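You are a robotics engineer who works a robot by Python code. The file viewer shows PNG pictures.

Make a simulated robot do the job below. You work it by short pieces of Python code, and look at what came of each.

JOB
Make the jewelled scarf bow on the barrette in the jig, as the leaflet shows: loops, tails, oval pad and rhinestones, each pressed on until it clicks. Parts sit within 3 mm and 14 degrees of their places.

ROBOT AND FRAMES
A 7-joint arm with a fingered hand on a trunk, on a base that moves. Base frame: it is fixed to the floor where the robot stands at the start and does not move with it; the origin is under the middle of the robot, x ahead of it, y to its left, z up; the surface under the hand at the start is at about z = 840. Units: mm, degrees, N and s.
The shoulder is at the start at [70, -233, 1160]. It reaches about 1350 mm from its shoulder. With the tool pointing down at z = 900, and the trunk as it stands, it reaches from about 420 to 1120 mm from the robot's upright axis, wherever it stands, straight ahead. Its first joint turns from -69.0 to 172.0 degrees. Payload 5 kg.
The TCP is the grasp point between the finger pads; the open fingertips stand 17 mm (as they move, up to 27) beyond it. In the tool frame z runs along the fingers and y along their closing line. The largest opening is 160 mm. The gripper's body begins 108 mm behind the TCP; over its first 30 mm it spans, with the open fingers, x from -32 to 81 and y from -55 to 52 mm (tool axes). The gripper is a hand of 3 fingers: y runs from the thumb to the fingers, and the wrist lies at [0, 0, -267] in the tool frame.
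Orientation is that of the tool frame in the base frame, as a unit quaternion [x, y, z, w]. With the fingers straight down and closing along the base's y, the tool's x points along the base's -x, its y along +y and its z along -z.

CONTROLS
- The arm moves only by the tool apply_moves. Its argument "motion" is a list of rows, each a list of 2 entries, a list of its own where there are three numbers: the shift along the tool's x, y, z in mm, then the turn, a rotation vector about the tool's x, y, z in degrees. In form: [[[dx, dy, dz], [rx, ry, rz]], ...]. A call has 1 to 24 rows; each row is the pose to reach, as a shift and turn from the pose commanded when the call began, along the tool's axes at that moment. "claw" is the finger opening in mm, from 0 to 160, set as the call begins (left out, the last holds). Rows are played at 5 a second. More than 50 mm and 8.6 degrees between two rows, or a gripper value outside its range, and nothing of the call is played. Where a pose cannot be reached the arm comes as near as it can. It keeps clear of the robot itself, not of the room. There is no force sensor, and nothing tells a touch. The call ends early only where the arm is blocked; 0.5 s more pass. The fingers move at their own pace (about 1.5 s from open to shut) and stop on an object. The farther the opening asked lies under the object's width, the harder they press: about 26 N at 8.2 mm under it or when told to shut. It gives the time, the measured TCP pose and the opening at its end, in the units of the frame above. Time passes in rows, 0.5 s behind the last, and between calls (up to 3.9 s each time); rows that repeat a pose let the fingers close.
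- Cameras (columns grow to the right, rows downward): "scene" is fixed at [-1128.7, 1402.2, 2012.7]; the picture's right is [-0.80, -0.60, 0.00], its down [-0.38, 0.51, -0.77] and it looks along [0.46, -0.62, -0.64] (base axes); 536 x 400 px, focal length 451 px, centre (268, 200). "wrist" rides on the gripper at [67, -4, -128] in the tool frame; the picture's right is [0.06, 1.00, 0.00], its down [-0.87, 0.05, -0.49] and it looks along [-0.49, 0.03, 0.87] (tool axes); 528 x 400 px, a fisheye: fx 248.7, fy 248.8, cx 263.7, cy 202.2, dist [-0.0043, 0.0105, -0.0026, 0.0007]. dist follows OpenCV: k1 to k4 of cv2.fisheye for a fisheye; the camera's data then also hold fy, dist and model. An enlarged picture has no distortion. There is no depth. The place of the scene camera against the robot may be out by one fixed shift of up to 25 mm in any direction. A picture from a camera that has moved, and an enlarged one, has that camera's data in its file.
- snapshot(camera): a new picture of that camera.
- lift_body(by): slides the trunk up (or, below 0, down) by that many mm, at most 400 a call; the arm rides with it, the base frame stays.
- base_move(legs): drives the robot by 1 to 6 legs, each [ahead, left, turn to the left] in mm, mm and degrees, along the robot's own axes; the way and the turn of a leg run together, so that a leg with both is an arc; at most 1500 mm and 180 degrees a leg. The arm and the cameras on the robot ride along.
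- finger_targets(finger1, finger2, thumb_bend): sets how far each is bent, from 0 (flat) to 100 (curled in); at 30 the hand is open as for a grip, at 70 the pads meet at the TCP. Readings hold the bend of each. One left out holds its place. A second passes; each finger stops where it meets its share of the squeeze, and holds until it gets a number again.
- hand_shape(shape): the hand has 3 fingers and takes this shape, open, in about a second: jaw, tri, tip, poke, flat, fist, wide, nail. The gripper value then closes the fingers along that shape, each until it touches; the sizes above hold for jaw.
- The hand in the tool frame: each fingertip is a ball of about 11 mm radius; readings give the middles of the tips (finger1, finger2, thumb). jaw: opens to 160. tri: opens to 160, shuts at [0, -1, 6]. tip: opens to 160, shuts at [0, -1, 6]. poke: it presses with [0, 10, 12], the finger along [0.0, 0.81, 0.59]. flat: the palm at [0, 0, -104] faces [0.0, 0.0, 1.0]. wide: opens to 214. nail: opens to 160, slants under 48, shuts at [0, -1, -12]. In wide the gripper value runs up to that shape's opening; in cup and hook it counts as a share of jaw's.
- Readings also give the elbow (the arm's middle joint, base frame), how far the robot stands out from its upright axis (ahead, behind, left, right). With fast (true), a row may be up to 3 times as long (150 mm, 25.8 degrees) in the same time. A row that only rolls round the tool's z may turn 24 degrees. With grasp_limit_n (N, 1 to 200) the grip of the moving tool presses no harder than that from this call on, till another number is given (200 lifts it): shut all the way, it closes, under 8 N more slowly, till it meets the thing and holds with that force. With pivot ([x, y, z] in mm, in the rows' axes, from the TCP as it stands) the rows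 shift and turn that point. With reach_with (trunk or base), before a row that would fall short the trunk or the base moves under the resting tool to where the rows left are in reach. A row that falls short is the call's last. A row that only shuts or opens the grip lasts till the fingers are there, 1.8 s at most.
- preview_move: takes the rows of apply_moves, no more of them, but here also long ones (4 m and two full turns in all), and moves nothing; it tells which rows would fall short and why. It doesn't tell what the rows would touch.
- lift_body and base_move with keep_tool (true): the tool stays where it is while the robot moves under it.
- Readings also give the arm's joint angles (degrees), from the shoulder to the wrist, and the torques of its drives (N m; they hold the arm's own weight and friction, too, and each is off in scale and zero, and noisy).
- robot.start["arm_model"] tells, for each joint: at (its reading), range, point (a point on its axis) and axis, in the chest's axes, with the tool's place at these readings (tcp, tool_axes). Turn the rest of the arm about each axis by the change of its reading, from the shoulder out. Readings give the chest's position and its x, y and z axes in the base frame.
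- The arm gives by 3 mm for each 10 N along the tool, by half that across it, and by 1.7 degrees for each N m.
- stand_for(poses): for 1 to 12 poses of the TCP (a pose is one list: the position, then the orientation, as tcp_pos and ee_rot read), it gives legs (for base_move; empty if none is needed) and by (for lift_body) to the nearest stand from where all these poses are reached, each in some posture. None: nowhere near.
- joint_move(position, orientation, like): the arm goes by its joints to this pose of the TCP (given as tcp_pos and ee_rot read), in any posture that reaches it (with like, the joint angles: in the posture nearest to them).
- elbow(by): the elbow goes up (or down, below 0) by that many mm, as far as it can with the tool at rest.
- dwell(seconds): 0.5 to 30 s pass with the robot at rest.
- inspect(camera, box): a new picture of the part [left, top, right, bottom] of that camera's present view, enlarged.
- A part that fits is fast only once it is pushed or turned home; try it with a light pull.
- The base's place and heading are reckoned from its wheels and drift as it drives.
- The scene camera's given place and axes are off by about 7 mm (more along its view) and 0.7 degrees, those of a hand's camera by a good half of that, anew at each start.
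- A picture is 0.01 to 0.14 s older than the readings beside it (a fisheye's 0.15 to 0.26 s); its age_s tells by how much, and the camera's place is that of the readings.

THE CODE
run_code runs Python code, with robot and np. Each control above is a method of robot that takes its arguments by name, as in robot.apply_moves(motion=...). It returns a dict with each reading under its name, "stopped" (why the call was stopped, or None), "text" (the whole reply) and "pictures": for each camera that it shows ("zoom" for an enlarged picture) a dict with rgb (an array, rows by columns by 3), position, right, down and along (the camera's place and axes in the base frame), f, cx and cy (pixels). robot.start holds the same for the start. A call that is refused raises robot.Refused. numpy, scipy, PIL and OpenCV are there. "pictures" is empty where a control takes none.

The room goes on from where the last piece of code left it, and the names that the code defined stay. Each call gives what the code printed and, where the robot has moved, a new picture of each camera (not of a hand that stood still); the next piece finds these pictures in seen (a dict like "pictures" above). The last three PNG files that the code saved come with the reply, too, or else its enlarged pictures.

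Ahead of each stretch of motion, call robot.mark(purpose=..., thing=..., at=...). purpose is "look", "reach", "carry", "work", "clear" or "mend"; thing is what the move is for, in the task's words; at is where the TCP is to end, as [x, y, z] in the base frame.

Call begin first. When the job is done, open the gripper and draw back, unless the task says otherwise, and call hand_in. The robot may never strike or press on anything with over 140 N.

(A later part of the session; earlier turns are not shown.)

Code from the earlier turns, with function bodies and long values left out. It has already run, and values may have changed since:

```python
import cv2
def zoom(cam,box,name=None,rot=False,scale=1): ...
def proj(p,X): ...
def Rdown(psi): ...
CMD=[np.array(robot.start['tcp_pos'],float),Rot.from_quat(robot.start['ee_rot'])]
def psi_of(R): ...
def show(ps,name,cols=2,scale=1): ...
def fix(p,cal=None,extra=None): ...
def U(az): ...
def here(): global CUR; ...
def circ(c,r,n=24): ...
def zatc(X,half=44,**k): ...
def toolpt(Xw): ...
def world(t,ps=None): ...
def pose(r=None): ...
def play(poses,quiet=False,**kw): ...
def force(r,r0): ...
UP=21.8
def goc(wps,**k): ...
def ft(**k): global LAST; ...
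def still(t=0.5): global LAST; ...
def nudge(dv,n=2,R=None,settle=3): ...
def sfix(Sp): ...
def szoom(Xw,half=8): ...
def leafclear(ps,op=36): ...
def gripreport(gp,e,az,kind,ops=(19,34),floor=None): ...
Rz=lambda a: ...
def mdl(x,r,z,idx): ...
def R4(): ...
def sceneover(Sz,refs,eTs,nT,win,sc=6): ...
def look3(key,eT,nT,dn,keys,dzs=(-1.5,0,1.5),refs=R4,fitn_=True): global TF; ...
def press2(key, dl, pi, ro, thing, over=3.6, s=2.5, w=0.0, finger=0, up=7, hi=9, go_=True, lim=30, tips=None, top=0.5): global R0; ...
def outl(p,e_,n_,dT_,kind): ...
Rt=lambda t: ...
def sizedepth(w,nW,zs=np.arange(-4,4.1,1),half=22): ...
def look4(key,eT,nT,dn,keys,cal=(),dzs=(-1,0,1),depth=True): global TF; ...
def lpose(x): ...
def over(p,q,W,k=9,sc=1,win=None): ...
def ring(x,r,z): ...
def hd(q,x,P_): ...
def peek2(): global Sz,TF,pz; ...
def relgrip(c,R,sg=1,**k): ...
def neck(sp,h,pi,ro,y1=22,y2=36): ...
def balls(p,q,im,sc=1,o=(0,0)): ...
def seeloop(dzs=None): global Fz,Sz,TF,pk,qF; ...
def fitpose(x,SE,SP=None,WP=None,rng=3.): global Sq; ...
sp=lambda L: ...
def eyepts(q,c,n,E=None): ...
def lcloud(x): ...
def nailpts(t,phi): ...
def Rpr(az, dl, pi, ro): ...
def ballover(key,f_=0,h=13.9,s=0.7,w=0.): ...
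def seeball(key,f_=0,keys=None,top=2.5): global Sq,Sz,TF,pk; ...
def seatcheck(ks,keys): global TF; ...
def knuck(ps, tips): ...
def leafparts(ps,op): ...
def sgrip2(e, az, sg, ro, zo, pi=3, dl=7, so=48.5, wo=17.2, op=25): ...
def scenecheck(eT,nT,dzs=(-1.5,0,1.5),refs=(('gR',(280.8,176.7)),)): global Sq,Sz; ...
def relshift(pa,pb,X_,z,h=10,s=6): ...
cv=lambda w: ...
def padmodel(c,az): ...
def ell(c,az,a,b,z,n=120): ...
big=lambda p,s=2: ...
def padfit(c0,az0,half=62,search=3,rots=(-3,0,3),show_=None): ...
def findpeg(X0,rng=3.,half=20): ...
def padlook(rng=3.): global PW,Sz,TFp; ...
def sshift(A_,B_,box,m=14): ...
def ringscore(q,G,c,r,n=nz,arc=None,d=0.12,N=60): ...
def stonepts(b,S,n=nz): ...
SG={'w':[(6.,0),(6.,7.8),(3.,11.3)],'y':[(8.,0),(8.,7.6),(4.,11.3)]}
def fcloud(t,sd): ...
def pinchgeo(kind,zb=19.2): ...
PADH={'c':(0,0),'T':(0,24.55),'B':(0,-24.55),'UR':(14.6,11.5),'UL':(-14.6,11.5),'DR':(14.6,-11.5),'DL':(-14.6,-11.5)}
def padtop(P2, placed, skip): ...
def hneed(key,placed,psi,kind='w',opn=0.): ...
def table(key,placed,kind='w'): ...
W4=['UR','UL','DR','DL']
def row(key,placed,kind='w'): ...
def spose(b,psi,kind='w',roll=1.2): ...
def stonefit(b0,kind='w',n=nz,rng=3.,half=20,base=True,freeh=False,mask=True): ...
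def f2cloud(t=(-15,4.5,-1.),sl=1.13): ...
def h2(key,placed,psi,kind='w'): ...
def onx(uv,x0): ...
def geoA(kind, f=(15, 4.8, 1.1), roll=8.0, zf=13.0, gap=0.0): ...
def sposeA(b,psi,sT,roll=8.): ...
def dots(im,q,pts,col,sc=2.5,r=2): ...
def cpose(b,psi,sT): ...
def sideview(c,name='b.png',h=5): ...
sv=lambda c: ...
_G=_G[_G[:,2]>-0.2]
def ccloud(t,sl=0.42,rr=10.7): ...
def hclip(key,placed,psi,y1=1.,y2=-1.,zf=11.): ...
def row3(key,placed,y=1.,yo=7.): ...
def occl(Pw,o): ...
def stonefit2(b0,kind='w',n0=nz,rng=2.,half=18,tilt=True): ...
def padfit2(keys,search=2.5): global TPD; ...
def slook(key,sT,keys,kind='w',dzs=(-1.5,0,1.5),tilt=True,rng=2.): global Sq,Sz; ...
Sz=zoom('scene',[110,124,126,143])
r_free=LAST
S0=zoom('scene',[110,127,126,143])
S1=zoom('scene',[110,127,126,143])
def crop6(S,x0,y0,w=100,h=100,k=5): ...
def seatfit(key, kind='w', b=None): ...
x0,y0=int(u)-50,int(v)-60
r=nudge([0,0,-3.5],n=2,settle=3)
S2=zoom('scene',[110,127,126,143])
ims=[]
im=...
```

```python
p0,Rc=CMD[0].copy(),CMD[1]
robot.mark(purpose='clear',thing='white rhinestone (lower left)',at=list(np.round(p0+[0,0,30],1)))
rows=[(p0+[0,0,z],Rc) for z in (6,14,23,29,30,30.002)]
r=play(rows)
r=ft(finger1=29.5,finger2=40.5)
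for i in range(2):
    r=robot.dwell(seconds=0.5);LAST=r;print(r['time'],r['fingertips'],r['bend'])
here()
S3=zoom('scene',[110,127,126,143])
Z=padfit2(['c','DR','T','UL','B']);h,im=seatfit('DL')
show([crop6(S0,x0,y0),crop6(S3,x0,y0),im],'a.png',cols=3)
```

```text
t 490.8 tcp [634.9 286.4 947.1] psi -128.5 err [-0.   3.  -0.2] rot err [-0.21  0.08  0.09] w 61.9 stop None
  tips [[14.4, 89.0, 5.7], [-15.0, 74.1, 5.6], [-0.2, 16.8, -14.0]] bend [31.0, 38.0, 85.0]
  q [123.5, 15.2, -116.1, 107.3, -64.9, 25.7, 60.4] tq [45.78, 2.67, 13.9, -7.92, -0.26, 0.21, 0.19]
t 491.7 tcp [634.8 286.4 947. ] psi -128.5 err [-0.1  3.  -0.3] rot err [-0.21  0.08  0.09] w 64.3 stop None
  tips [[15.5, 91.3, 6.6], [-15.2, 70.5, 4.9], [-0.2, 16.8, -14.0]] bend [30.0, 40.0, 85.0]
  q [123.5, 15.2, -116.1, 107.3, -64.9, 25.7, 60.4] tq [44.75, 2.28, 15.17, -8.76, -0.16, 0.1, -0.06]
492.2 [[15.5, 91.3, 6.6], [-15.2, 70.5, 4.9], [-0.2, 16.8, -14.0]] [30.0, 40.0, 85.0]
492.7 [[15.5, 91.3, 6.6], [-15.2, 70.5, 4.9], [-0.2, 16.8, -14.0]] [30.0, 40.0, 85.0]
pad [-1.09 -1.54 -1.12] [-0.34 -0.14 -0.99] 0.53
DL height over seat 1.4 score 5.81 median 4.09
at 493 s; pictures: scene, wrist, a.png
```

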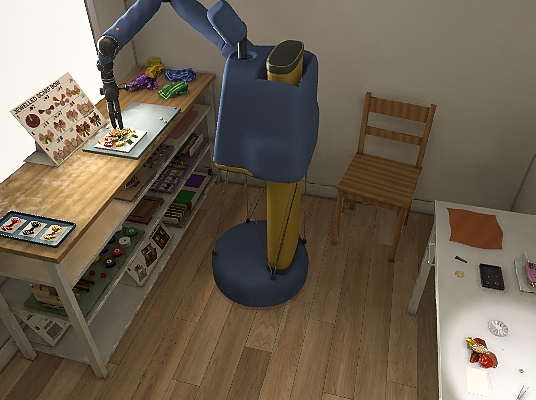

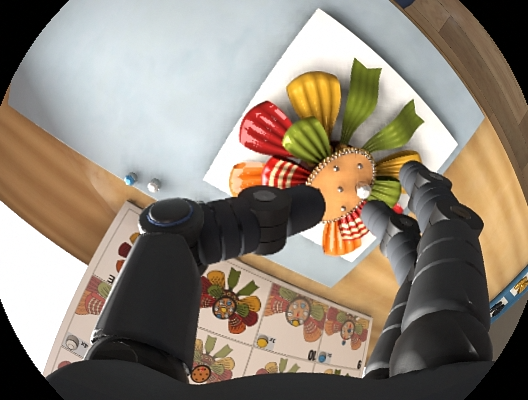

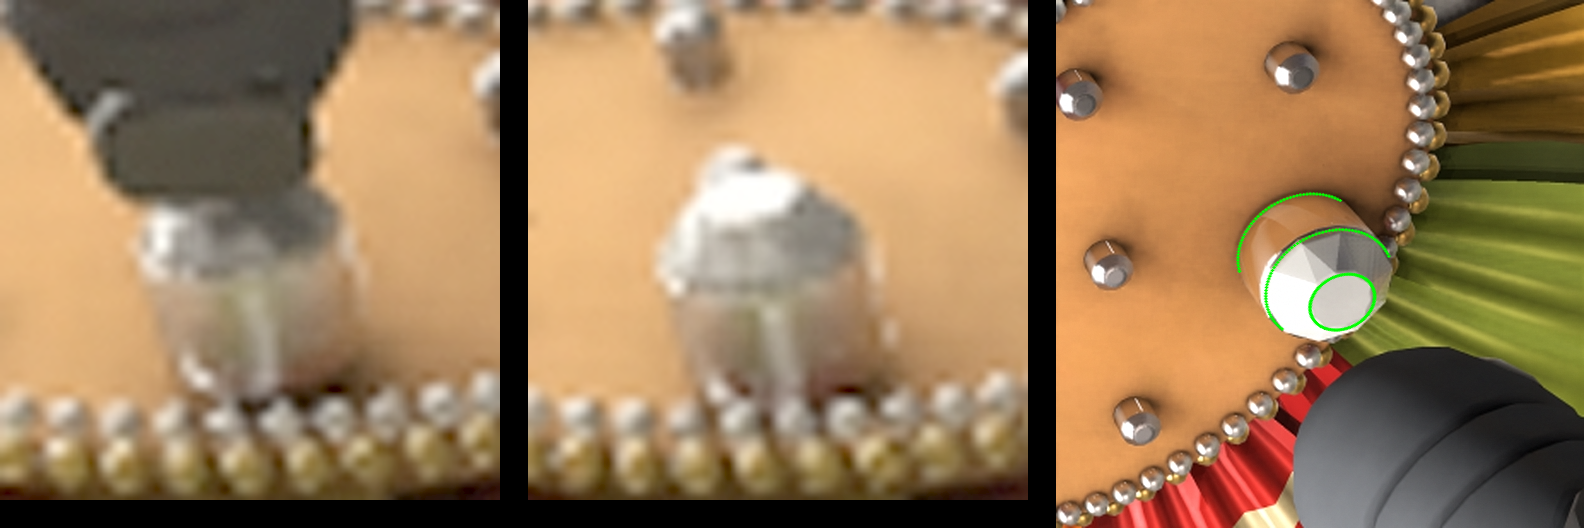

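```python
def padtop(P2,placed,skip):
    # height over a seated stone's base, in pad coordinates (right, up)
    H=np.where((P2[:,0]/24.5)**2+(P2[:,1]/34.5)**2<1,-0.35,-6.);H=np.where((np.abs(P2[:,0])>28)&(np.hypot(*P2.T)<62),0.3-np.clip(45-np.hypot(*P2.T),0,20)*0.3,H)
    for k,c in PADH.items():
        if k==skip:continue
        r=np.hypot(*(P2-c).T)
        H=np.maximum(H,np.where(r<=6,np.minimum(11.3,7.8+(6-r)*3.5/3),-9) if k in placed else np.where(r<=2.0,np.minimum(3.55,2.35+(2.0-r)*1.33),-9))
    return H
print(len(_G))
def obst(placed,skip):
    out=[]
    for k,c in PADH.items():
        if k==skip:continue
        prof=[(6,7.8),(5,8.97),(4,10.13),(3,11.3),(1.5,11.3),(0,11.3)] if k in placed else [(2,2.35),(1.55,2.95),(1.1,3.55),(0,3.55)]
        for r,h in prof:out.append(circ([c[0],c[1],h],r,36))
    return np.vstack(out)
def hneed(key,placed,psi,y1,y2,zf=12.,sl=0.42,rr=10.6):
    # least height of the stone's base over its seat at which both fingers clear pegs and stones
    O=obst(placed,key)-[*PADH[key],0];R=Rdown(psi-(UP-90));best=rr-zf-0.35
    for t in ([15,y1,-zf],[-15,y2,-zf]):
        t=np.array(t,float);a=np.array([0,-np.sin(sl),np.cos(sl)])
        for s in (0,3,6):
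            c=R.apply(t-a*s);d2=((O[:,:2]-c[:2])**2).sum(1);m=d2<rr*rr
            if m.any():best=max(best,(O[m,2]+np.sqrt(rr*rr-d2[m])-c[2]).max())
        W=R.apply(ccloud(t,sl)[-56:]);best=max(best,(padtop(W[:,:2]+PADH[key],placed,key)-W[:,2]).max())
    return best
def table(key,placed,s0=0.,s1=6.5,psis=range(-240,105,10),top=8):
    res=[]
    for p in psis:
        for sg in (1,-1):
            hs=[hneed(key,placed,p,sg*s,-sg*s) for s in np.linspace(s0,s1,4)]
            res.append((round(max(hs),1),p,sg,round(hs[0],1)))
    res.sort();print(key,placed,res[:top]);return res
for key,pl in [('UL',['DL']),('UR',['DL']),('DR',['DL']),('UR',['DL','UL']),('DR',['DL','UL']),('DR',['DL','UL','UR']),('UR',['DL','UL','DR']),('UL',['DL','UR','DR']),('T',W4),('B',W4+['T'] if isinstance(W4,list) else list(W4)+['T'])]:
    table(key,pl,top=12)
```

```text
840
UL ['DL'] [(np.float64(0.1), -240, 1, -1.8), (np.float64(0.3), -70, -1, -1.8), (np.float64(0.4), -50, 1, np.float64(-0.7)), (np.float64(0.4), 100, -1, np.float64(-0.8)), (np.float64(0.9), -40, 1, np.float64(0.9)), (np.float64(1.0), 90, -1, np.float64(1.0)), (np.float64(1.2), -220, 1, np.float64(0.9)), (np.float64(1.3), -230, 1, np.float64(1.3)), (np.float64(1.5), -210, 1, np.float64(1.5)), (np.float64(1.5), -30, 1, np.float64(1.5)), (np.float64(1.6), -200, 1, np.float64(1.4)), (np.float64(1.6), -90, -1, np.float64(1.0))]
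UR ['DL'] [(np.float64(-0.7), 100, -1, np.float64(-1.1)), (np.float64(-0.4), -60, 1, np.float64(-0.4)), (np.float64(-0.4), 20, -1, np.float64(-0.4)), (np.float64(-0.4), 20, 1, np.float64(-0.4)), (np.float64(-0.3), -150, 1, np.float64(-0.8)), (np.float64(-0.3), 30, 1, np.float64(-0.8)), (np.float64(-0.0), -170, -1, np.float64(-1.2)), (np.float64(-0.0), -90, -1, np.float64(-0.0)), (np.float64(-0.0), 10, -1, np.float64(-1.2)), (np.float64(0.4), -140, 1, np.float64(-1.1)), (np.float64(0.4), 40, 1, -1.8), (np.float64(0.5), -230, 1, np.float64(0.5))]
DR ['DL'] [(np.float64(-0.4), 20, -1, np.float64(-0.4)), (np.float64(-0.3), -150, 1, np.float64(-0.8)), (np.float64(-0.3), 20, 1, np.float64(-0.4)), (np.float64(-0.3), 30, 1, np.float64(-0.8)), (np.float64(-0.0), -170, -1, np.float64(-1.2)), (np.float64(-0.0), 10, -1, np.float64(-1.2)), (np.float64(0.4), -140, 1, -1.8), (np.float64(0.4), 40, 1, np.float64(-1.3)), (np.float64(0.5), -10, -1, np.float64(0.5)), (np.float64(0.5), 50, 1, np.float64(-0.2)), (np.float64(0.6), 0, -1, np.float64(-1.5)), (np.float64(0.7), 30, -1, np.float64(-0.8))]
UR ['DL', 'UL'] [(np.float64(-0.4), 20, -1, np.float64(-0.4)), (np.float64(-0.4), 20, 1, np.float64(-0.4)), (np.float64(-0.3), -150, 1, np.float64(-0.8)), (np.float64(-0.3), 30, 1, np.float64(-0.8)), (np.float64(-0.0), -170, -1, np.float64(-1.2)), (np.float64(-0.0), 10, -1, np.float64(-1.2)), (np.float64(0.4), -140, 1, np.float64(-1.1)), (np.float64(0.4), 40, 1, -1.8), (np.float64(0.5), 50, 1, np.float64(-0.0)), (np.float64(0.6), -180, -1, np.float64(-0.4)), (np.float64(0.6), 0, -1, np.float64(-0.4)), (np.float64(0.7), -10, -1, np.float64(0.5))]
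DR ['DL', 'UL'] [(np.float64(-0.4), 20, -1, np.float64(-0.4)), (np.float64(-0.3), -150, 1, np.float64(-0.8)), (np.float64(-0.3), 20, 1, np.float64(-0.4)), (np.float64(-0.3), 30, 1, np.float64(-0.8)), (np.float64(-0.0), -170, -1, np.float64(-1.2)), (np.float64(-0.0), 10, -1, np.float64(-1.2)), (np.float64(0.4), -140, 1, -1.8), (np.float64(0.4), 40, 1, np.float64(-1.3)), (np.float64(0.5), -10, -1, np.float64(0.5)), (np.float64(0.5), 50, 1, np.float64(-0.2)), (np.float64(0.6), 0, -1, np.float64(-1.5)), (np.float64(0.7), 30, -1, np.float64(-0.8))]
DR ['DL', 'UL', 'UR'] [(np.float64(1.6), -200, 1, np.float64(1.4)), (np.float64(1.6), -20, 1, np.float64(1.4)), (np.float64(1.9), -230, -1, np.float64(1.4)), (np.float64(1.9), -50, -1, np.float64(1.3)), (np.float64(2.0), -90, 1, np.float64(1.9)), (np.float64(2.0), 70, -1, np.float64(1.8)), (np.float64(2.0), 90, 1, np.float64(1.0)), (np.float64(2.1), -240, -1, np.float64(2.1)), (np.float64(2.1), -120, -1, np.float64(2.1)), (np.float64(2.1), -80, 1, np.float64(1.6)), (np.float64(2.1), -60, -1, np.float64(2.1)), (np.float64(2.1), 100, 1, np.float64(1.8))]
UR ['DL', 'UL', 'DR'] [(np.float64(1.8), -80, 1, np.float64(1.6)), (np.float64(1.8), 100, 1, np.float64(1.6)), (np.float64(1.9), -200, 1, np.float64(1.5)), (np.float64(1.9), -90, 1, np.float64(1.9)), (np.float64(1.9), -20, 1, np.float64(1.5)), (np.float64(1.9), 90, 1, np.float64(1.3)), (np.float64(2.0), 70, -1, np.float64(1.6)), (np.float64(2.1), -240, -1, np.float64(2.1)), (np.float64(2.1), -230, -1, np.float64(1.4)), (np.float64(2.1), -60, -1, np.float64(2.1)), (np.float64(2.1), -50, -1, np.float64(1.6)), (np.float64(2.1), 60, -1, np.float64(2.1))]
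UL ['DL', 'UR', 'DR'] [(np.float64(1.6), -200, 1, np.float64(1.4)), (np.float64(1.6), -20, 1, np.float64(1.4)), (np.float64(1.9), -230, -1, np.float64(1.3)), (np.float64(1.9), -50, -1, np.float64(1.4)), (np.float64(2.0), -110, -1, np.float64(1.8)), (np.float64(2.0), -90, 1, np.float64(1.0)), (np.float64(2.0), 90, 1, np.float64(1.9)), (np.float64(2.1), -240, -1, np.float64(2.1)), (np.float64(2.1), -80, 1, np.float64(1.8)), (np.float64(2.1), -60, -1, np.float64(2.1)), (np.float64(2.1), 60, -1, np.float64(2.1)), (np.float64(2.1), 100, 1, np.float64(1.6))]
T ['UR', 'UL', 'DR', 'DL'] [(np.float64(6.9), 30, 1, np.float64(6.9)), (np.float64(7.3), -140, 1, np.float64(7.3)), (np.float64(7.4), 100, -1, np.float64(7.3)), (np.float64(8.0), -170, -1, np.float64(8.0)), (np.float64(8.0), 0, -1, np.float64(8.0)), (np.float64(8.1), -240, 1, np.float64(6.4)), (np.float64(8.1), -160, -1, np.float64(3.9)), (np.float64(8.3), 10, -1, np.float64(5.5)), (np.float64(8.4), -230, 1, np.float64(8.4)), (np.float64(8.7), 20, 1, np.float64(2.4)), (np.float64(8.9), -130, 1, np.float64(8.9)), (np.float64(8.9), 90, -1, np.float64(8.9))]
B ['UR', 'UL', 'DR', 'DL', 'T'] [(np.float64(6.9), -150, 1, np.float64(6.9)), (np.float64(7.3), 40, 1, np.float64(7.3)), (np.float64(7.4), -80, -1, np.float64(7.3)), (np.float64(8.0), -180, -1, np.float64(8.0)), (np.float64(8.0), 10, -1, np.float64(8.0)), (np.float64(8.1), -60, 1, np.float64(6.4)), (np.float64(8.1), 20, -1, np.float64(3.9)), (np.float64(8.3), -170, -1, np.float64(5.5)), (np.float64(8.4), -50, 1, np.float64(8.4)), (np.float64(8.7), -160, 1, np.float64(2.4)), (np.float64(8.9), -90, -1, np.float64(8.9)), (np.float64(8.9), 50, 1, np.float64(8.9))]
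at 493 s; pictures: none, as the robot has not moved
```

```python
sA=np.array([727.8,296,857.5]);psA=-140.
hov=cpose(sA+[0,0,14],psA,[0,81,17.8]);mid=cpose(sA+[-6,2,62],psA,[0,81,17.8])
print(hov[0],leafclear(hov,op=30),leafclear(cpose(sA,psA,[0,81,17.8]),op=30))
robot.mark(purpose='reach',thing='second white rhinestone',at=list(np.round(hov[0]-[0,0,14],1)))
r=goc([mid,hov],v=40)
still()
b,s,p,im=stonefit(sA,'w',rng=4);print(b,s,np.round(toolpt(b),2))
S=szoom(b,30) if False else None
show([im,zatc(b,45)['rgb']],'a.png')
```

```text
[779.86579638 233.95040011 889.3       ] 26.6 19.4
t 494.5 tcp [781.5 234.8 888.1] psi -139.5 err [ 0.2  1.7 -1.7] rot err [ 0.    0.11 -0.36] w 64.4 stop None
  tips [[15.5, 91.3, 6.6], [-15.2, 70.5, 4.9], [-0.2, 16.8, -14.0]] bend [30.0, 40.0, 85.0]
  q [118.5, 19.1, -123.7, 95.2, -64.2, 24.2, 54.8] tq [51.38, -0.43, 15.13, -8.63, -0.35, -0.04, 0.02]
[726.  295.3 857.5] 12.297489 [ 2.33 81.14 31.91]
at 495 s; pictures: scene, wrist, a.png
```

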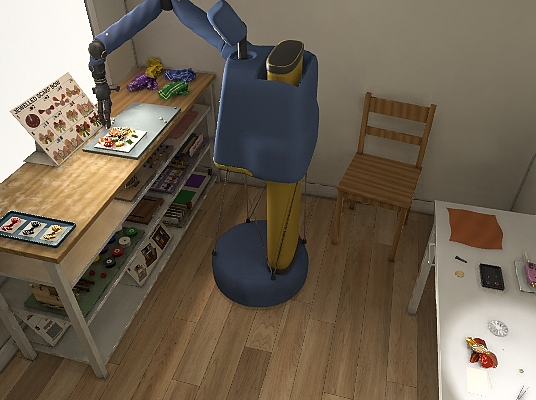

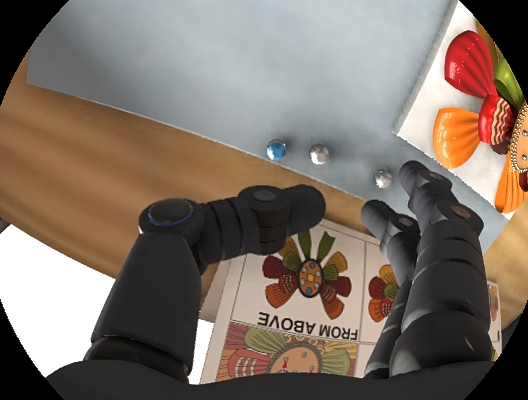

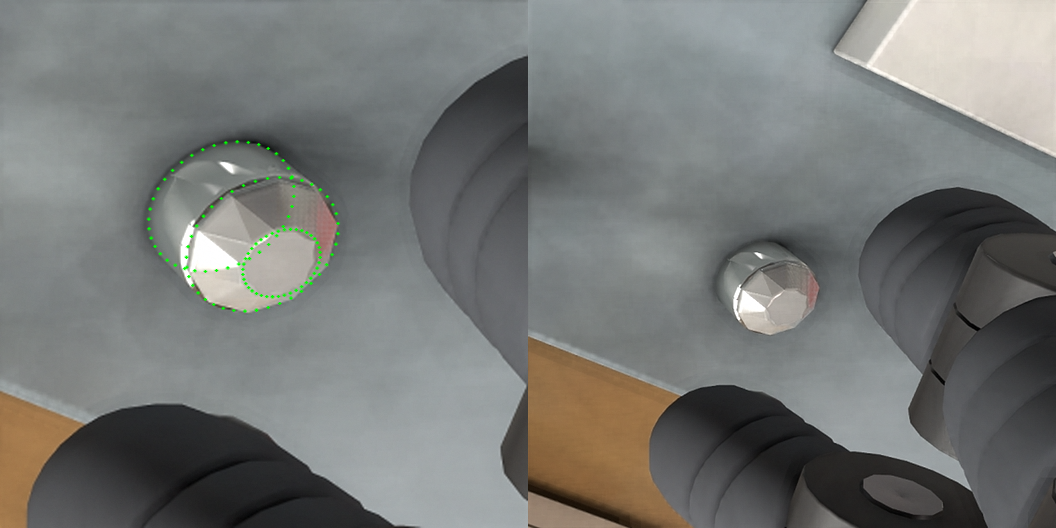

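```python
print(LAST['tcp_pos'],CMD[0])
ps=psi_of(pose()[1]);tpn=toolpt(b);p0,Rc=CMD[0].copy(),CMD[1]
d=(tpn[0]-0.1)*U(ps)+(tpn[1]-80.9)*U(ps-90);dz=875.8-p0[2]
rows=[(p0+d*f+[0,0,dz*g],Rc) for f,g in [(0.7,0.1),(1,0.35),(1,0.65),(1,0.9),(1,1),(1,1.0002),(1,1.0004),(1,1.0006)]]
r=play(rows)
b,s,p,im=stonefit(b,'w',rng=2);print(b,s,np.round(toolpt(b),2))
S=szoom(b+[0,0,10],26)
show([im,S['rgb']],'a.png')
```

```text
[781.5, 235.0, 888.3] [781.30206635 233.11289741 889.81314243]
t 497.0 tcp [778.8 234.9 875.1] psi -139.5 err [-0.6  3.1 -0.7] rot err [-0.11  0.07 -0.36] w 64.4 stop None
  tips [[15.5, 91.3, 6.6], [-15.8, 70.2, 5.9], [-0.2, 16.8, -14.0]] bend [30.0, 40.0, 85.0]
  q [117.6, 19.4, -123.7, 95.7, -63.8, 23.0, 55.2] tq [50.82, 2.14, 14.36, -8.58, -0.12, -0.04, 0.26]
[726.05 296.25 857.5 ] 13.640153 [-0.16 80.48 18.82]
at 497 s; pictures: scene, wrist, a.png
```

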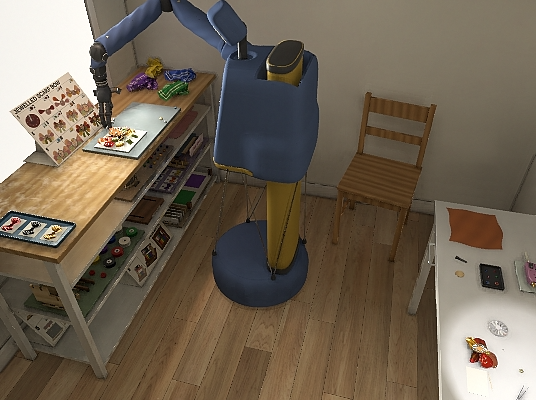

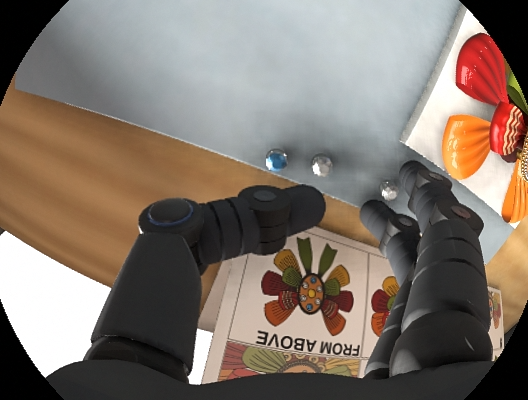

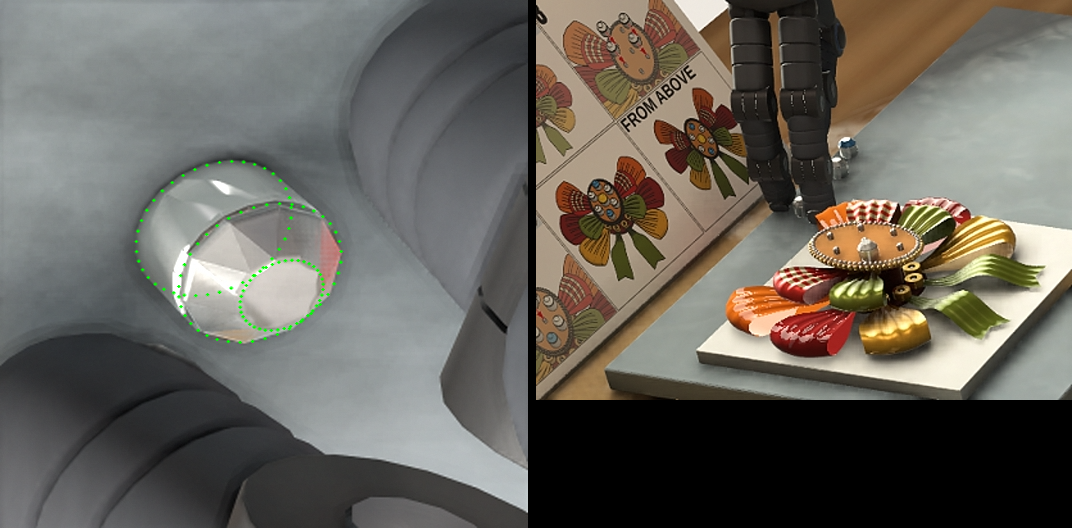

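```python
p_,R_=pose(); print(p_,R_.apply([0,1,0]),R_.apply([1,0,0]),CMD[1].apply([0,1,0]))
S=szoom(b+[0,0,10],8);q=sfix(S)
u,v=proj(q,b+[0,0,8])[0];xx,yy=int(u)-88,int(v)-100
im=crop6(S,xx,yy,176,176,4);im2=im.copy()
for a_,b_ in (proj(q,stonepts(b,SG['w']))-[xx,yy]+.5)*4:cv2.circle(im2,(int(a_),int(b_)),1,(0,255,0),-1)
balls(S,q,im2,4,(xx,yy))
show([im,im2],'a.png')
```

```text
[778.11404249 234.89330847 876.35562372] [-6.48916738e-01  7.60859280e-01 -4.72869495e-04] [-0.76085655 -0.64891587 -0.00234481] [-0.644567    0.76453873 -0.00372928]
at 497 s; pictures: a.png
```

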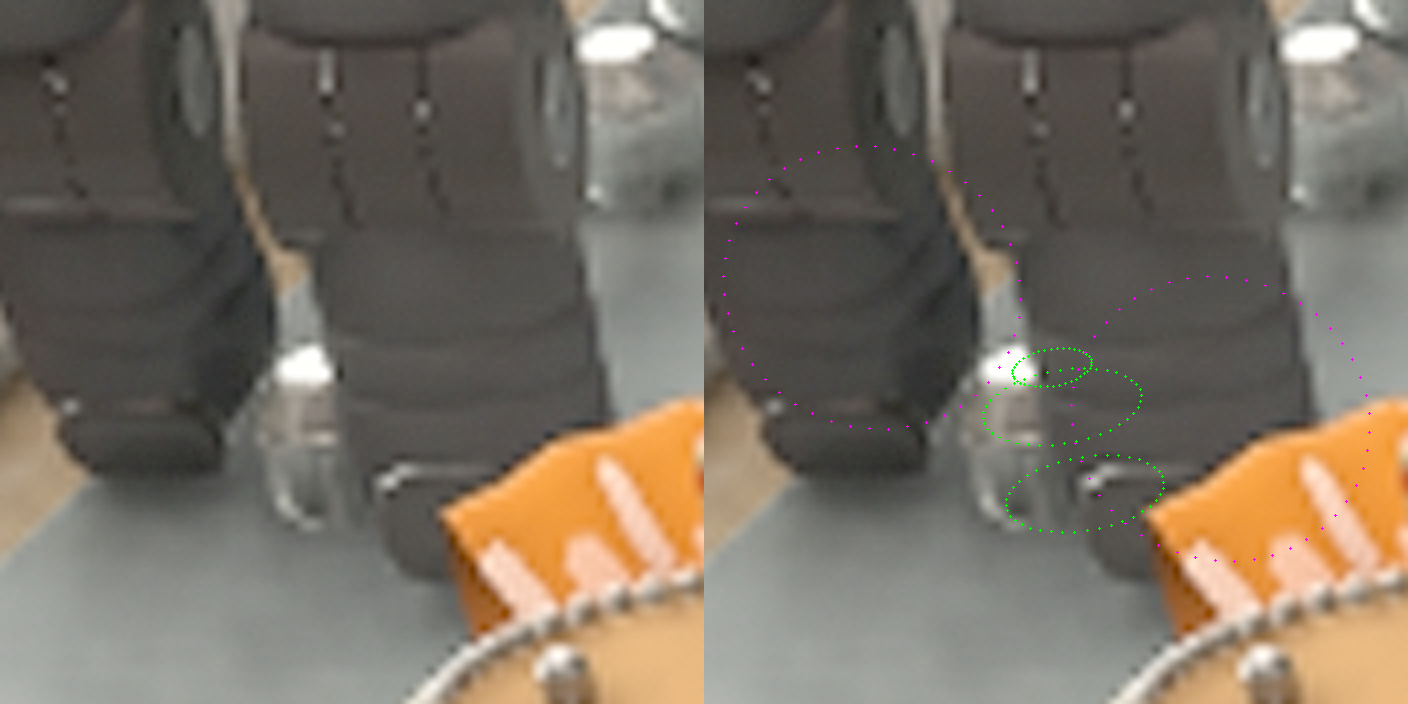

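```python
def grid(im,x0,y0,k,step=10):
    im=im.copy()
    for x in range((x0//step+1)*step,x0+im.shape[1]//k,step):
        cv2.line(im,(int((x-x0+.5)*k),0),(int((x-x0+.5)*k),8),(255,255,0),1);cv2.putText(im,str(x),(int((x-x0+.5)*k)-12,20),0,0.35,(255,255,0),1)
    for y in range((y0//step+1)*step,y0+im.shape[0]//k,step):
        cv2.line(im,(0,int((y-y0+.5)*k)),(8,int((y-y0+.5)*k)),(255,255,0),1);cv2.putText(im,str(y),(10,int((y-y0+.5)*k)+4),0,0.35,(255,255,0),1)
    return im
SA=S
a0,b0_=x0-40,y0+0
i1=grid(crop6(Sz,a0,b0_,140,110,5),a0,b0_,5);i2=grid(crop6(SA,xx,yy+65,140,110,5),xx,yy+65,5)
print(a0,b0_,xx,yy+65,Sz['f'],SA['f'])
show([i1,i2],'a.png')
```

```text
153 120 181 170 7217.5 7217.5
at 497 s; pictures: a.png
```

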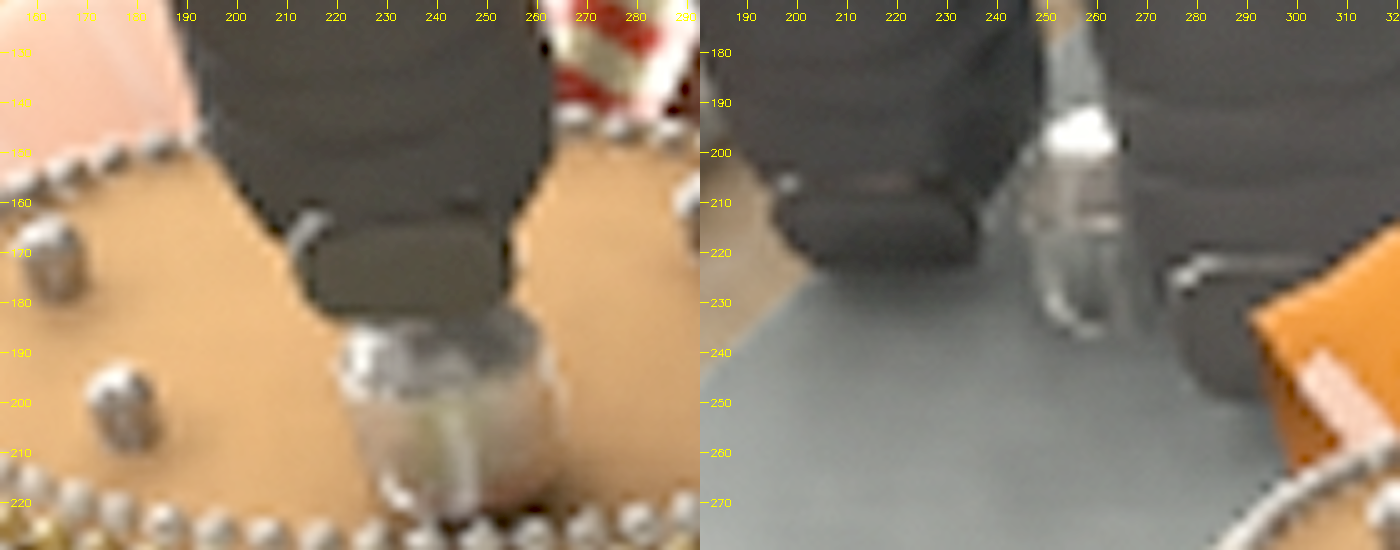

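```python
def relv(q,base_w,base_t,R,t2):
    N=base_w+R.apply(np.array(t2)+[0,7,10.4]-base_t);v=(q['position']-base_w)*[1,1,0];v/=np.linalg.norm(v)
    return proj(q,N)[0]-proj(q,base_w+6*v+[0,0,7.8])[0]
ref=relv(sfix(S1),TPD['DL']-[0,0,3.35],np.array([-14.1,74.4,25.1]),Rdown(-128.4),[-15,74.8,5.8]);print('model in pressed picture',ref,'seen v 0.2')
tb=toolpt(b);cam=np.array([67,-4,-128.])
for zz in (17,17.5,18,18.5,19):
    t_=cam+(tb-cam)*(zz+128)/(tb[2]+128);print(zz,np.round(t_,2),np.round(relv(q,b,t_,Rdown(-139.5),[-15,70.2,5.8])-[0,ref[1]-0.2],1),'seen v 9.5')
```

```text
model in pressed picture [-6.36011789 -0.10746113] seen v 0.2
17 [ 0.67 79.43 17.  ] [-46.1   8.9] seen v 9.5
17.5 [ 0.45 79.72 17.5 ] [-45.6   7. ] seen v 9.5
18 [ 0.22 80.01 18.  ] [-45.    5.1] seen v 9.5
18.5 [-1.000e-02  8.029e+01  1.850e+01] [-44.4   3.3] seen v 9.5
19 [-0.24 80.58 19.  ] [-43.9   1.4] seen v 9.5
at 497 s; pictures: none, as the robot has not moved
```

```python
robot.mark(purpose='reach',thing='second white rhinestone: clip it',at=list(np.round(CMD[0],1)))
r=ft(finger1=35.3,finger2=35.3)
c,n,s,iv=stonefit2(world([0.2,80,17.6]),'w',rng=3);print(np.round(toolpt(c),2),np.round(np.degrees(pose()[1].inv().apply(n)[:2]),1),s)
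S=szoom(b+[0,0,10],8)
show([iv,crop6(S,xx,yy+40,132,132,4)],'a.png')
```

```text
t 498.1 tcp [777.  234.2 875.5] psi -139.5 err [-2.4  2.4 -0.3] rot err [ 0.04 -0.   -0.36] w 54.4 stop None
  tips [[16.3, 81.3, 5.6], [-15.0, 81.5, 6.5], [-0.2, 16.8, -14.0]] bend [35.0, 35.0, 85.0]
  q [117.6, 19.3, -123.7, 95.8, -63.8, 22.9, 55.3] tq [51.26, -1.3, 14.71, -7.12, -0.3, 0.02, -0.1]
[-0.69 76.3  17.6 ] [-1.4  0.4] 6.3673543919083535
at 498 s; pictures: scene, wrist, a.png
```

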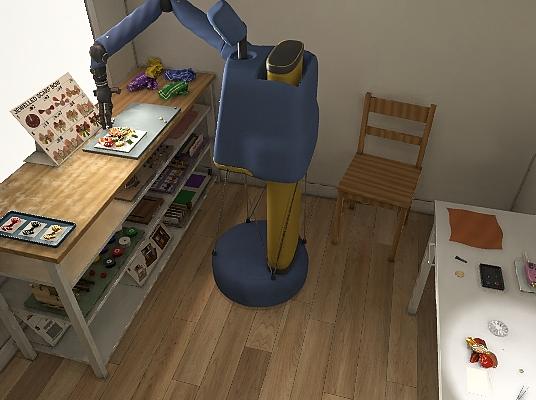

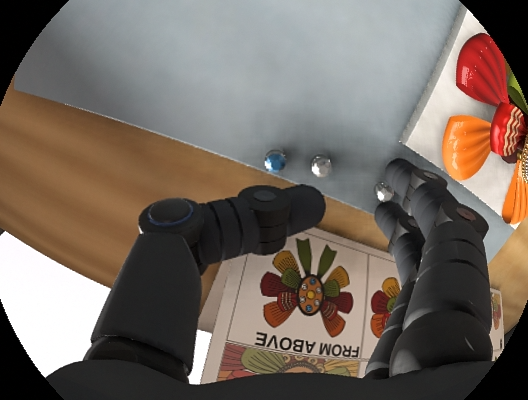

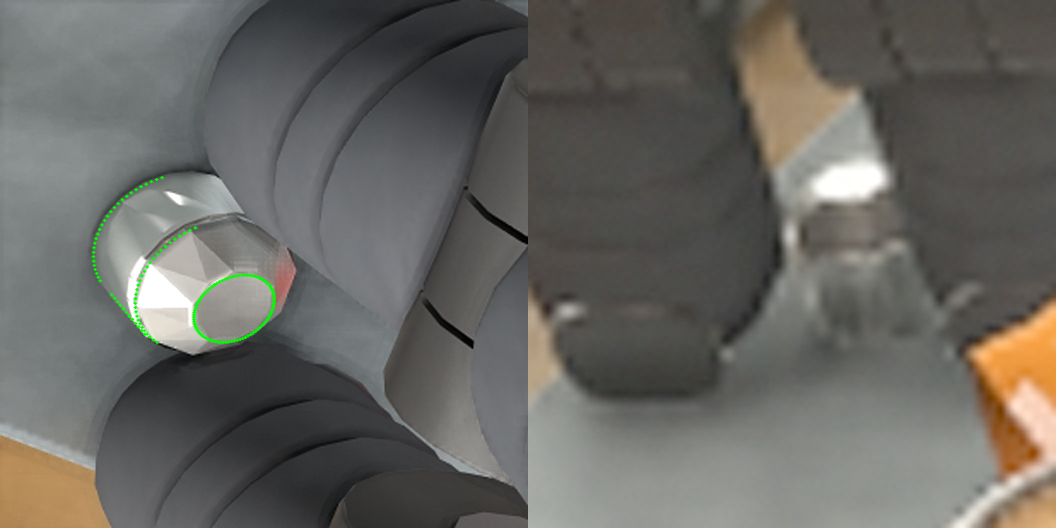

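```python
robot.mark(purpose='carry',thing='second white rhinestone to the lower right peg',at=[650,270,917])
p0,Rc=CMD[0].copy(),CMD[1]
r=play([(p0+[0,0,z],Rc) for z in (1,3,6,8,8.002,8.004,8.006)])
c,n,s,iv=stonefit2(world([-0.69,76.3,17.6]),'w',rng=3);print(np.round(toolpt(c),2),np.round(np.degrees(pose()[1].inv().apply(n)[:2]),1),s)
S=szoom(b+[0,0,10],8)
show([iv,crop6(S,xx,yy+20,132,132,4)],'a.png')
```

```text
t 499.7 tcp [779.7 233.9 884. ] psi -139.5 err [0.3 2.1 0.2] rot err [ 0.04 -0.   -0.36] w 54.4 stop None
  tips [[16.3, 81.3, 5.6], [-15.0, 81.5, 6.5], [-0.2, 16.8, -14.0]] bend [35.0, 35.0, 85.0]
  q [118.1, 19.3, -123.5, 95.6, -64.3, 23.5, 55.0] tq [50.38, 0.51, 13.94, -7.99, -0.33, -0.07, 0.13]
[ 0.64 75.66 17.58] [4.9 2.7] 4.003868098230663
at 500 s; pictures: scene, wrist, a.png
```

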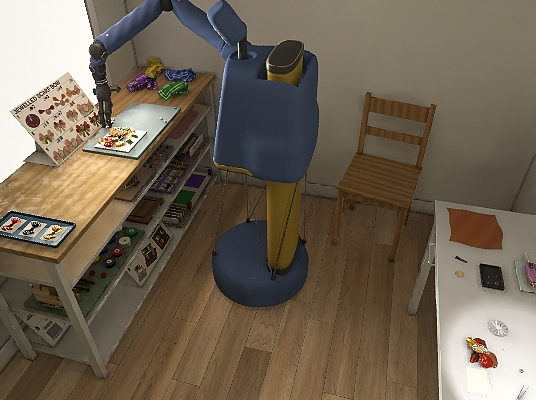

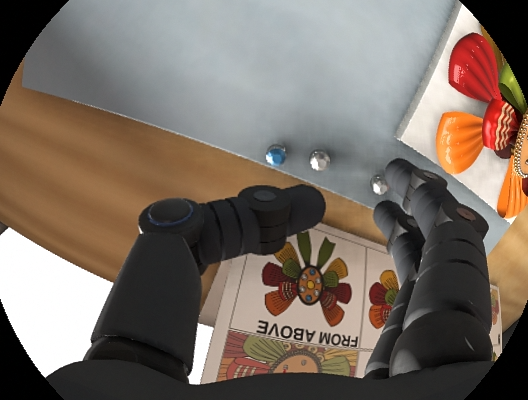

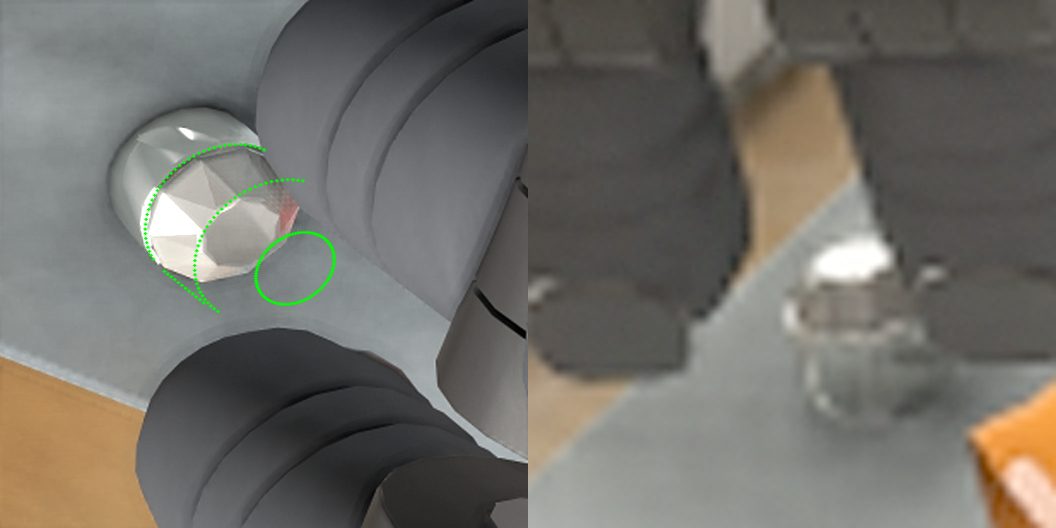

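```python
robot.mark(purpose='mend',thing='second white rhinestone: clip it anew',at=list(np.round(CMD[0]+[5,-6,-8.7],1)))
r=ft(finger1=28,finger2=39)
b,s,p,im=stonefit(world([-0.7,76.3,25.6]),'w',rng=3);tpn=toolpt(b);print(b,s,np.round(tpn,2))
ps=psi_of(pose()[1]);p0,Rc=CMD[0].copy(),CMD[1]
d=(tpn[0]+0.6)*U(ps)+(tpn[1]-84)*U(ps-90);dz=875.2-p0[2]
rows=[(p0+d*f+[0,0,dz*g],Rc) for f,g in [(0.5,0.0),(0.95,0.15),(1,0.5),(1,0.85),(1,1),(1,1.0002),(1,1.0004),(1,1.0006)]]
r0=LAST;r=play(rows);print(force(r,r0))
b,s,p,im=stonefit(world([-0.6,84,17.0]),'w',rng=2);print(b,s,np.round(toolpt(b),2))
SB=szoom(b+[0,0,10],8)
show([im,grid(crop6(SB,xx,yy+40,132,132,4),xx,yy+40,4)],'a.png')
```

```text
t 500.8 tcp [779.7 234.  884. ] psi -139.5 err [0.3 2.2 0.2] rot err [ 0.04 -0.   -0.36] w 65.5 stop None
  tips [[15.5, 93.0, 5.7], [-14.7, 73.1, 7.0], [-0.2, 16.8, -14.0]] bend [28.0, 39.0, 85.0]
  q [118.1, 19.3, -123.5, 95.6, -64.3, 23.5, 55.0] tq [50.3, 0.88, 16.14, -7.08, -0.25, 0.14, 0.13]
[728.74411437 291.11691891 857.10415055] 12.929424 [ 0.54 76.24 25.6 ]
t 502.7 tcp [782.  227.3 875.9] psi -139.5 err [-1.6  2.1  0.7] rot err [ 0.04 -0.   -0.36] w 65.9 stop None
  tips [[15.5, 93.0, 5.7], [-14.7, 73.1, 7.0], [-0.2, 16.8, -14.0]] bend [28.0, 39.0, 85.0]
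  q [118.0, 19.7, -124.5, 95.8, -63.2, 23.2, 54.9] tq [49.29, 0.57, 14.73, -6.83, 0.01, 0.33, 0.01]
[ 0.2 -0.6  1.7]
[727.90053316 291.75530069 857.73357535] 13.713947 [-0.62 83.26 17.  ]
at 503 s; pictures: scene, wrist, a.png
```

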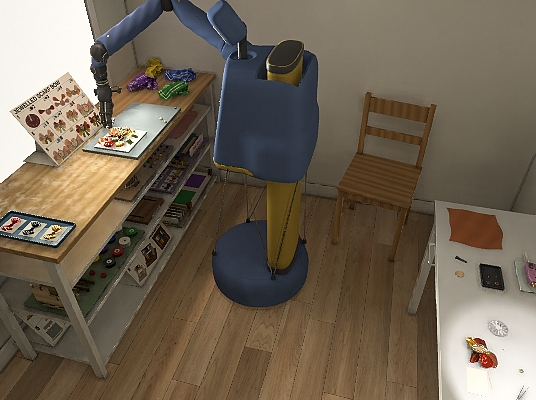

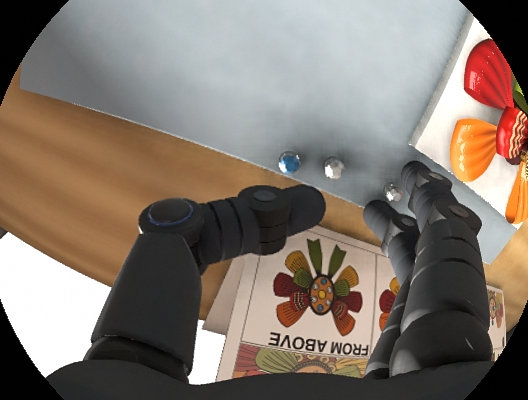

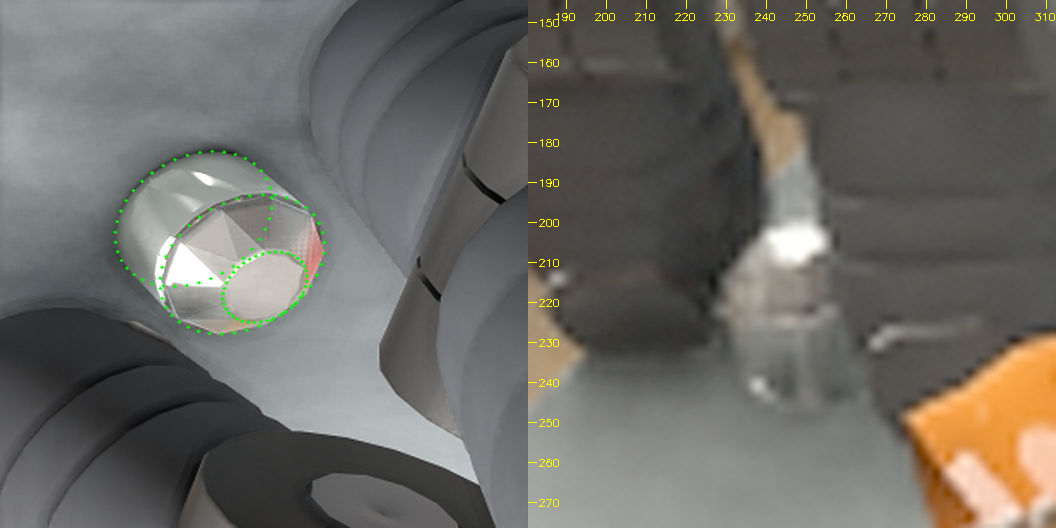

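```python
def slog(sT,kind='w',rng=2.5,tilt=True):
    c,n,s,iv=stonefit2(world(sT),kind,rng=rng,tilt=tilt);t=toolpt(c);print('stone',np.round(t,2),'tilt',np.round(np.degrees(pose()[1].inv().apply(n)[:2]),1),'score %.2f'%s);return t,iv
r=ft(finger1=31,finger2=35.7)
t_,iv=slog([-0.6,83.2,17.0],tilt=False)
S=szoom(b+[0,0,10],8)
show([iv,grid(crop6(S,xx,yy+40,132,132,4),xx,yy+40,4)],'a.png')
```

```text
t 504.0 tcp [781.9 227.3 875.6] psi -139.5 err [-1.7  2.1  0.4] rot err [ 0.04 -0.   -0.36] w 61.2 stop None
  tips [[14.4, 87.9, 5.4], [-15.2, 77.5, 6.6], [-0.2, 16.8, -14.0]] bend [31.0, 37.0, 85.0]
  q [118.0, 19.7, -124.5, 95.8, -63.3, 23.2, 54.8] tq [51.1, 0.72, 14.47, -7.02, -0.28, 0.14, 0.2]
stone [-1.29 84.8  17.  ] tilt [-0.  -0.1] score 5.67
at 504 s; pictures: scene, wrist, a.png
```

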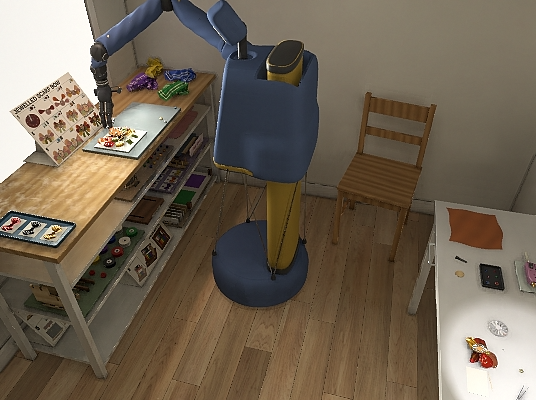

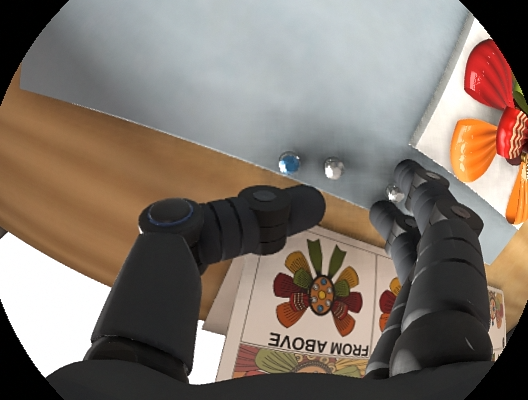

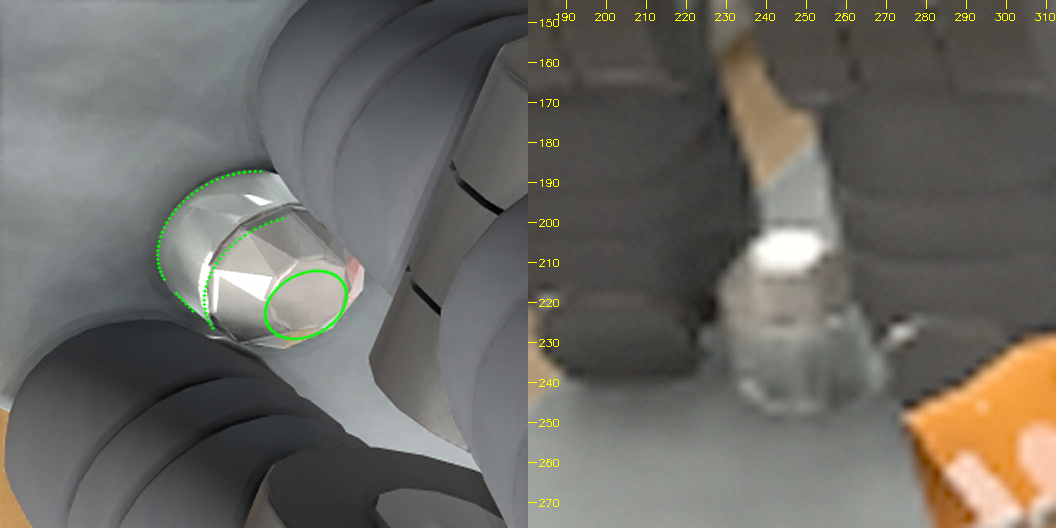

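```python
still();print(LAST['fingertips'],LAST['bend'])
t_,iv=slog([-1.2,84.8,17.0])
p=zatc(world([0,82,10]),30);q=fix(p);im=balls(p,q,p['rgb'].copy())
show([iv,im],'a.png')
```

```text
[[15.2, 89.2, 6.4], [-14.9, 79.6, 7.2], [-0.2, 16.8, -14.0]] [31.0, 35.0, 85.0]
stone [-1.52 85.99 16.96] tilt [5.4 4.5] score 6.25
at 505 s; pictures: scene, wrist, a.png
```

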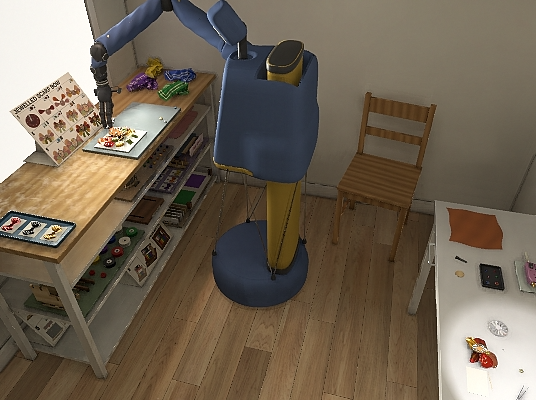

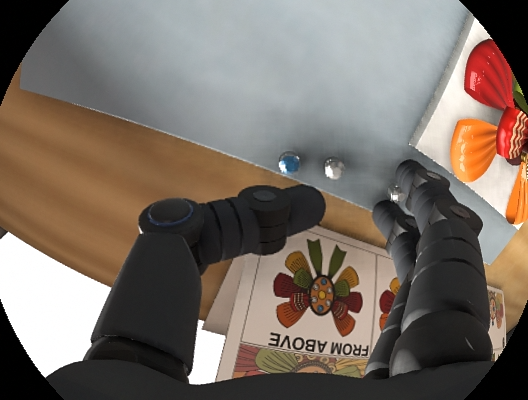

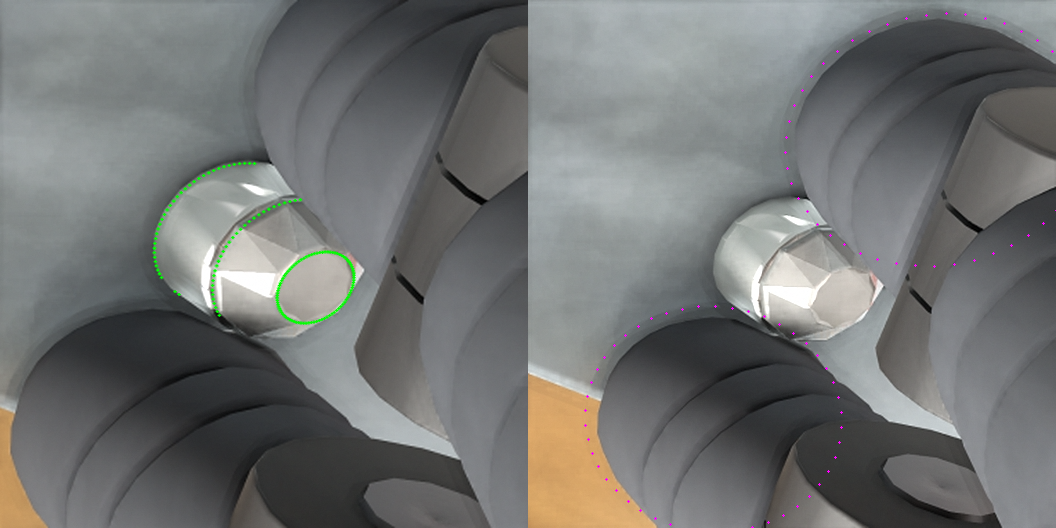

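```python
r=ft(finger1=35.7)
t_,iv0=slog([-1.0,81.5,17.0],rng=3)
still();print(LAST['fingertips'],LAST['bend'])
t_,iv=slog(t_)
S=szoom(b+[0,0,10],8)
show([iv0,iv,grid(crop6(S,xx,yy+40,132,132,4),xx,yy+40,4)],'a.png',cols=3)
```

```text
t 506.1 tcp [782.  227.3 875.9] psi -139.5 err [-1.6  2.1  0.7] rot err [ 0.04 -0.   -0.36] w 50.6 stop None
  tips [[15.5, 76.5, 7.1], [-14.5, 80.1, 6.1], [-0.2, 16.8, -14.0]] bend [37.0, 35.0, 85.0]
  q [118.0, 19.7, -124.5, 95.8, -63.3, 23.2, 54.8] tq [50.78, 0.6, 14.57, -7.61, -0.05, 0.28, 0.17]
stone [-1.31 80.3  17.  ] tilt [1.6 1.1] score 5.74
[[15.1, 78.3, 6.7], [-15.6, 79.3, 6.9], [-0.2, 16.8, -14.0]] [36.0, 35.0, 85.0]
stone [-1.1  81.14 16.98] tilt [3.3 3. ] score 5.64
at 507 s; pictures: scene, wrist, a.png
```

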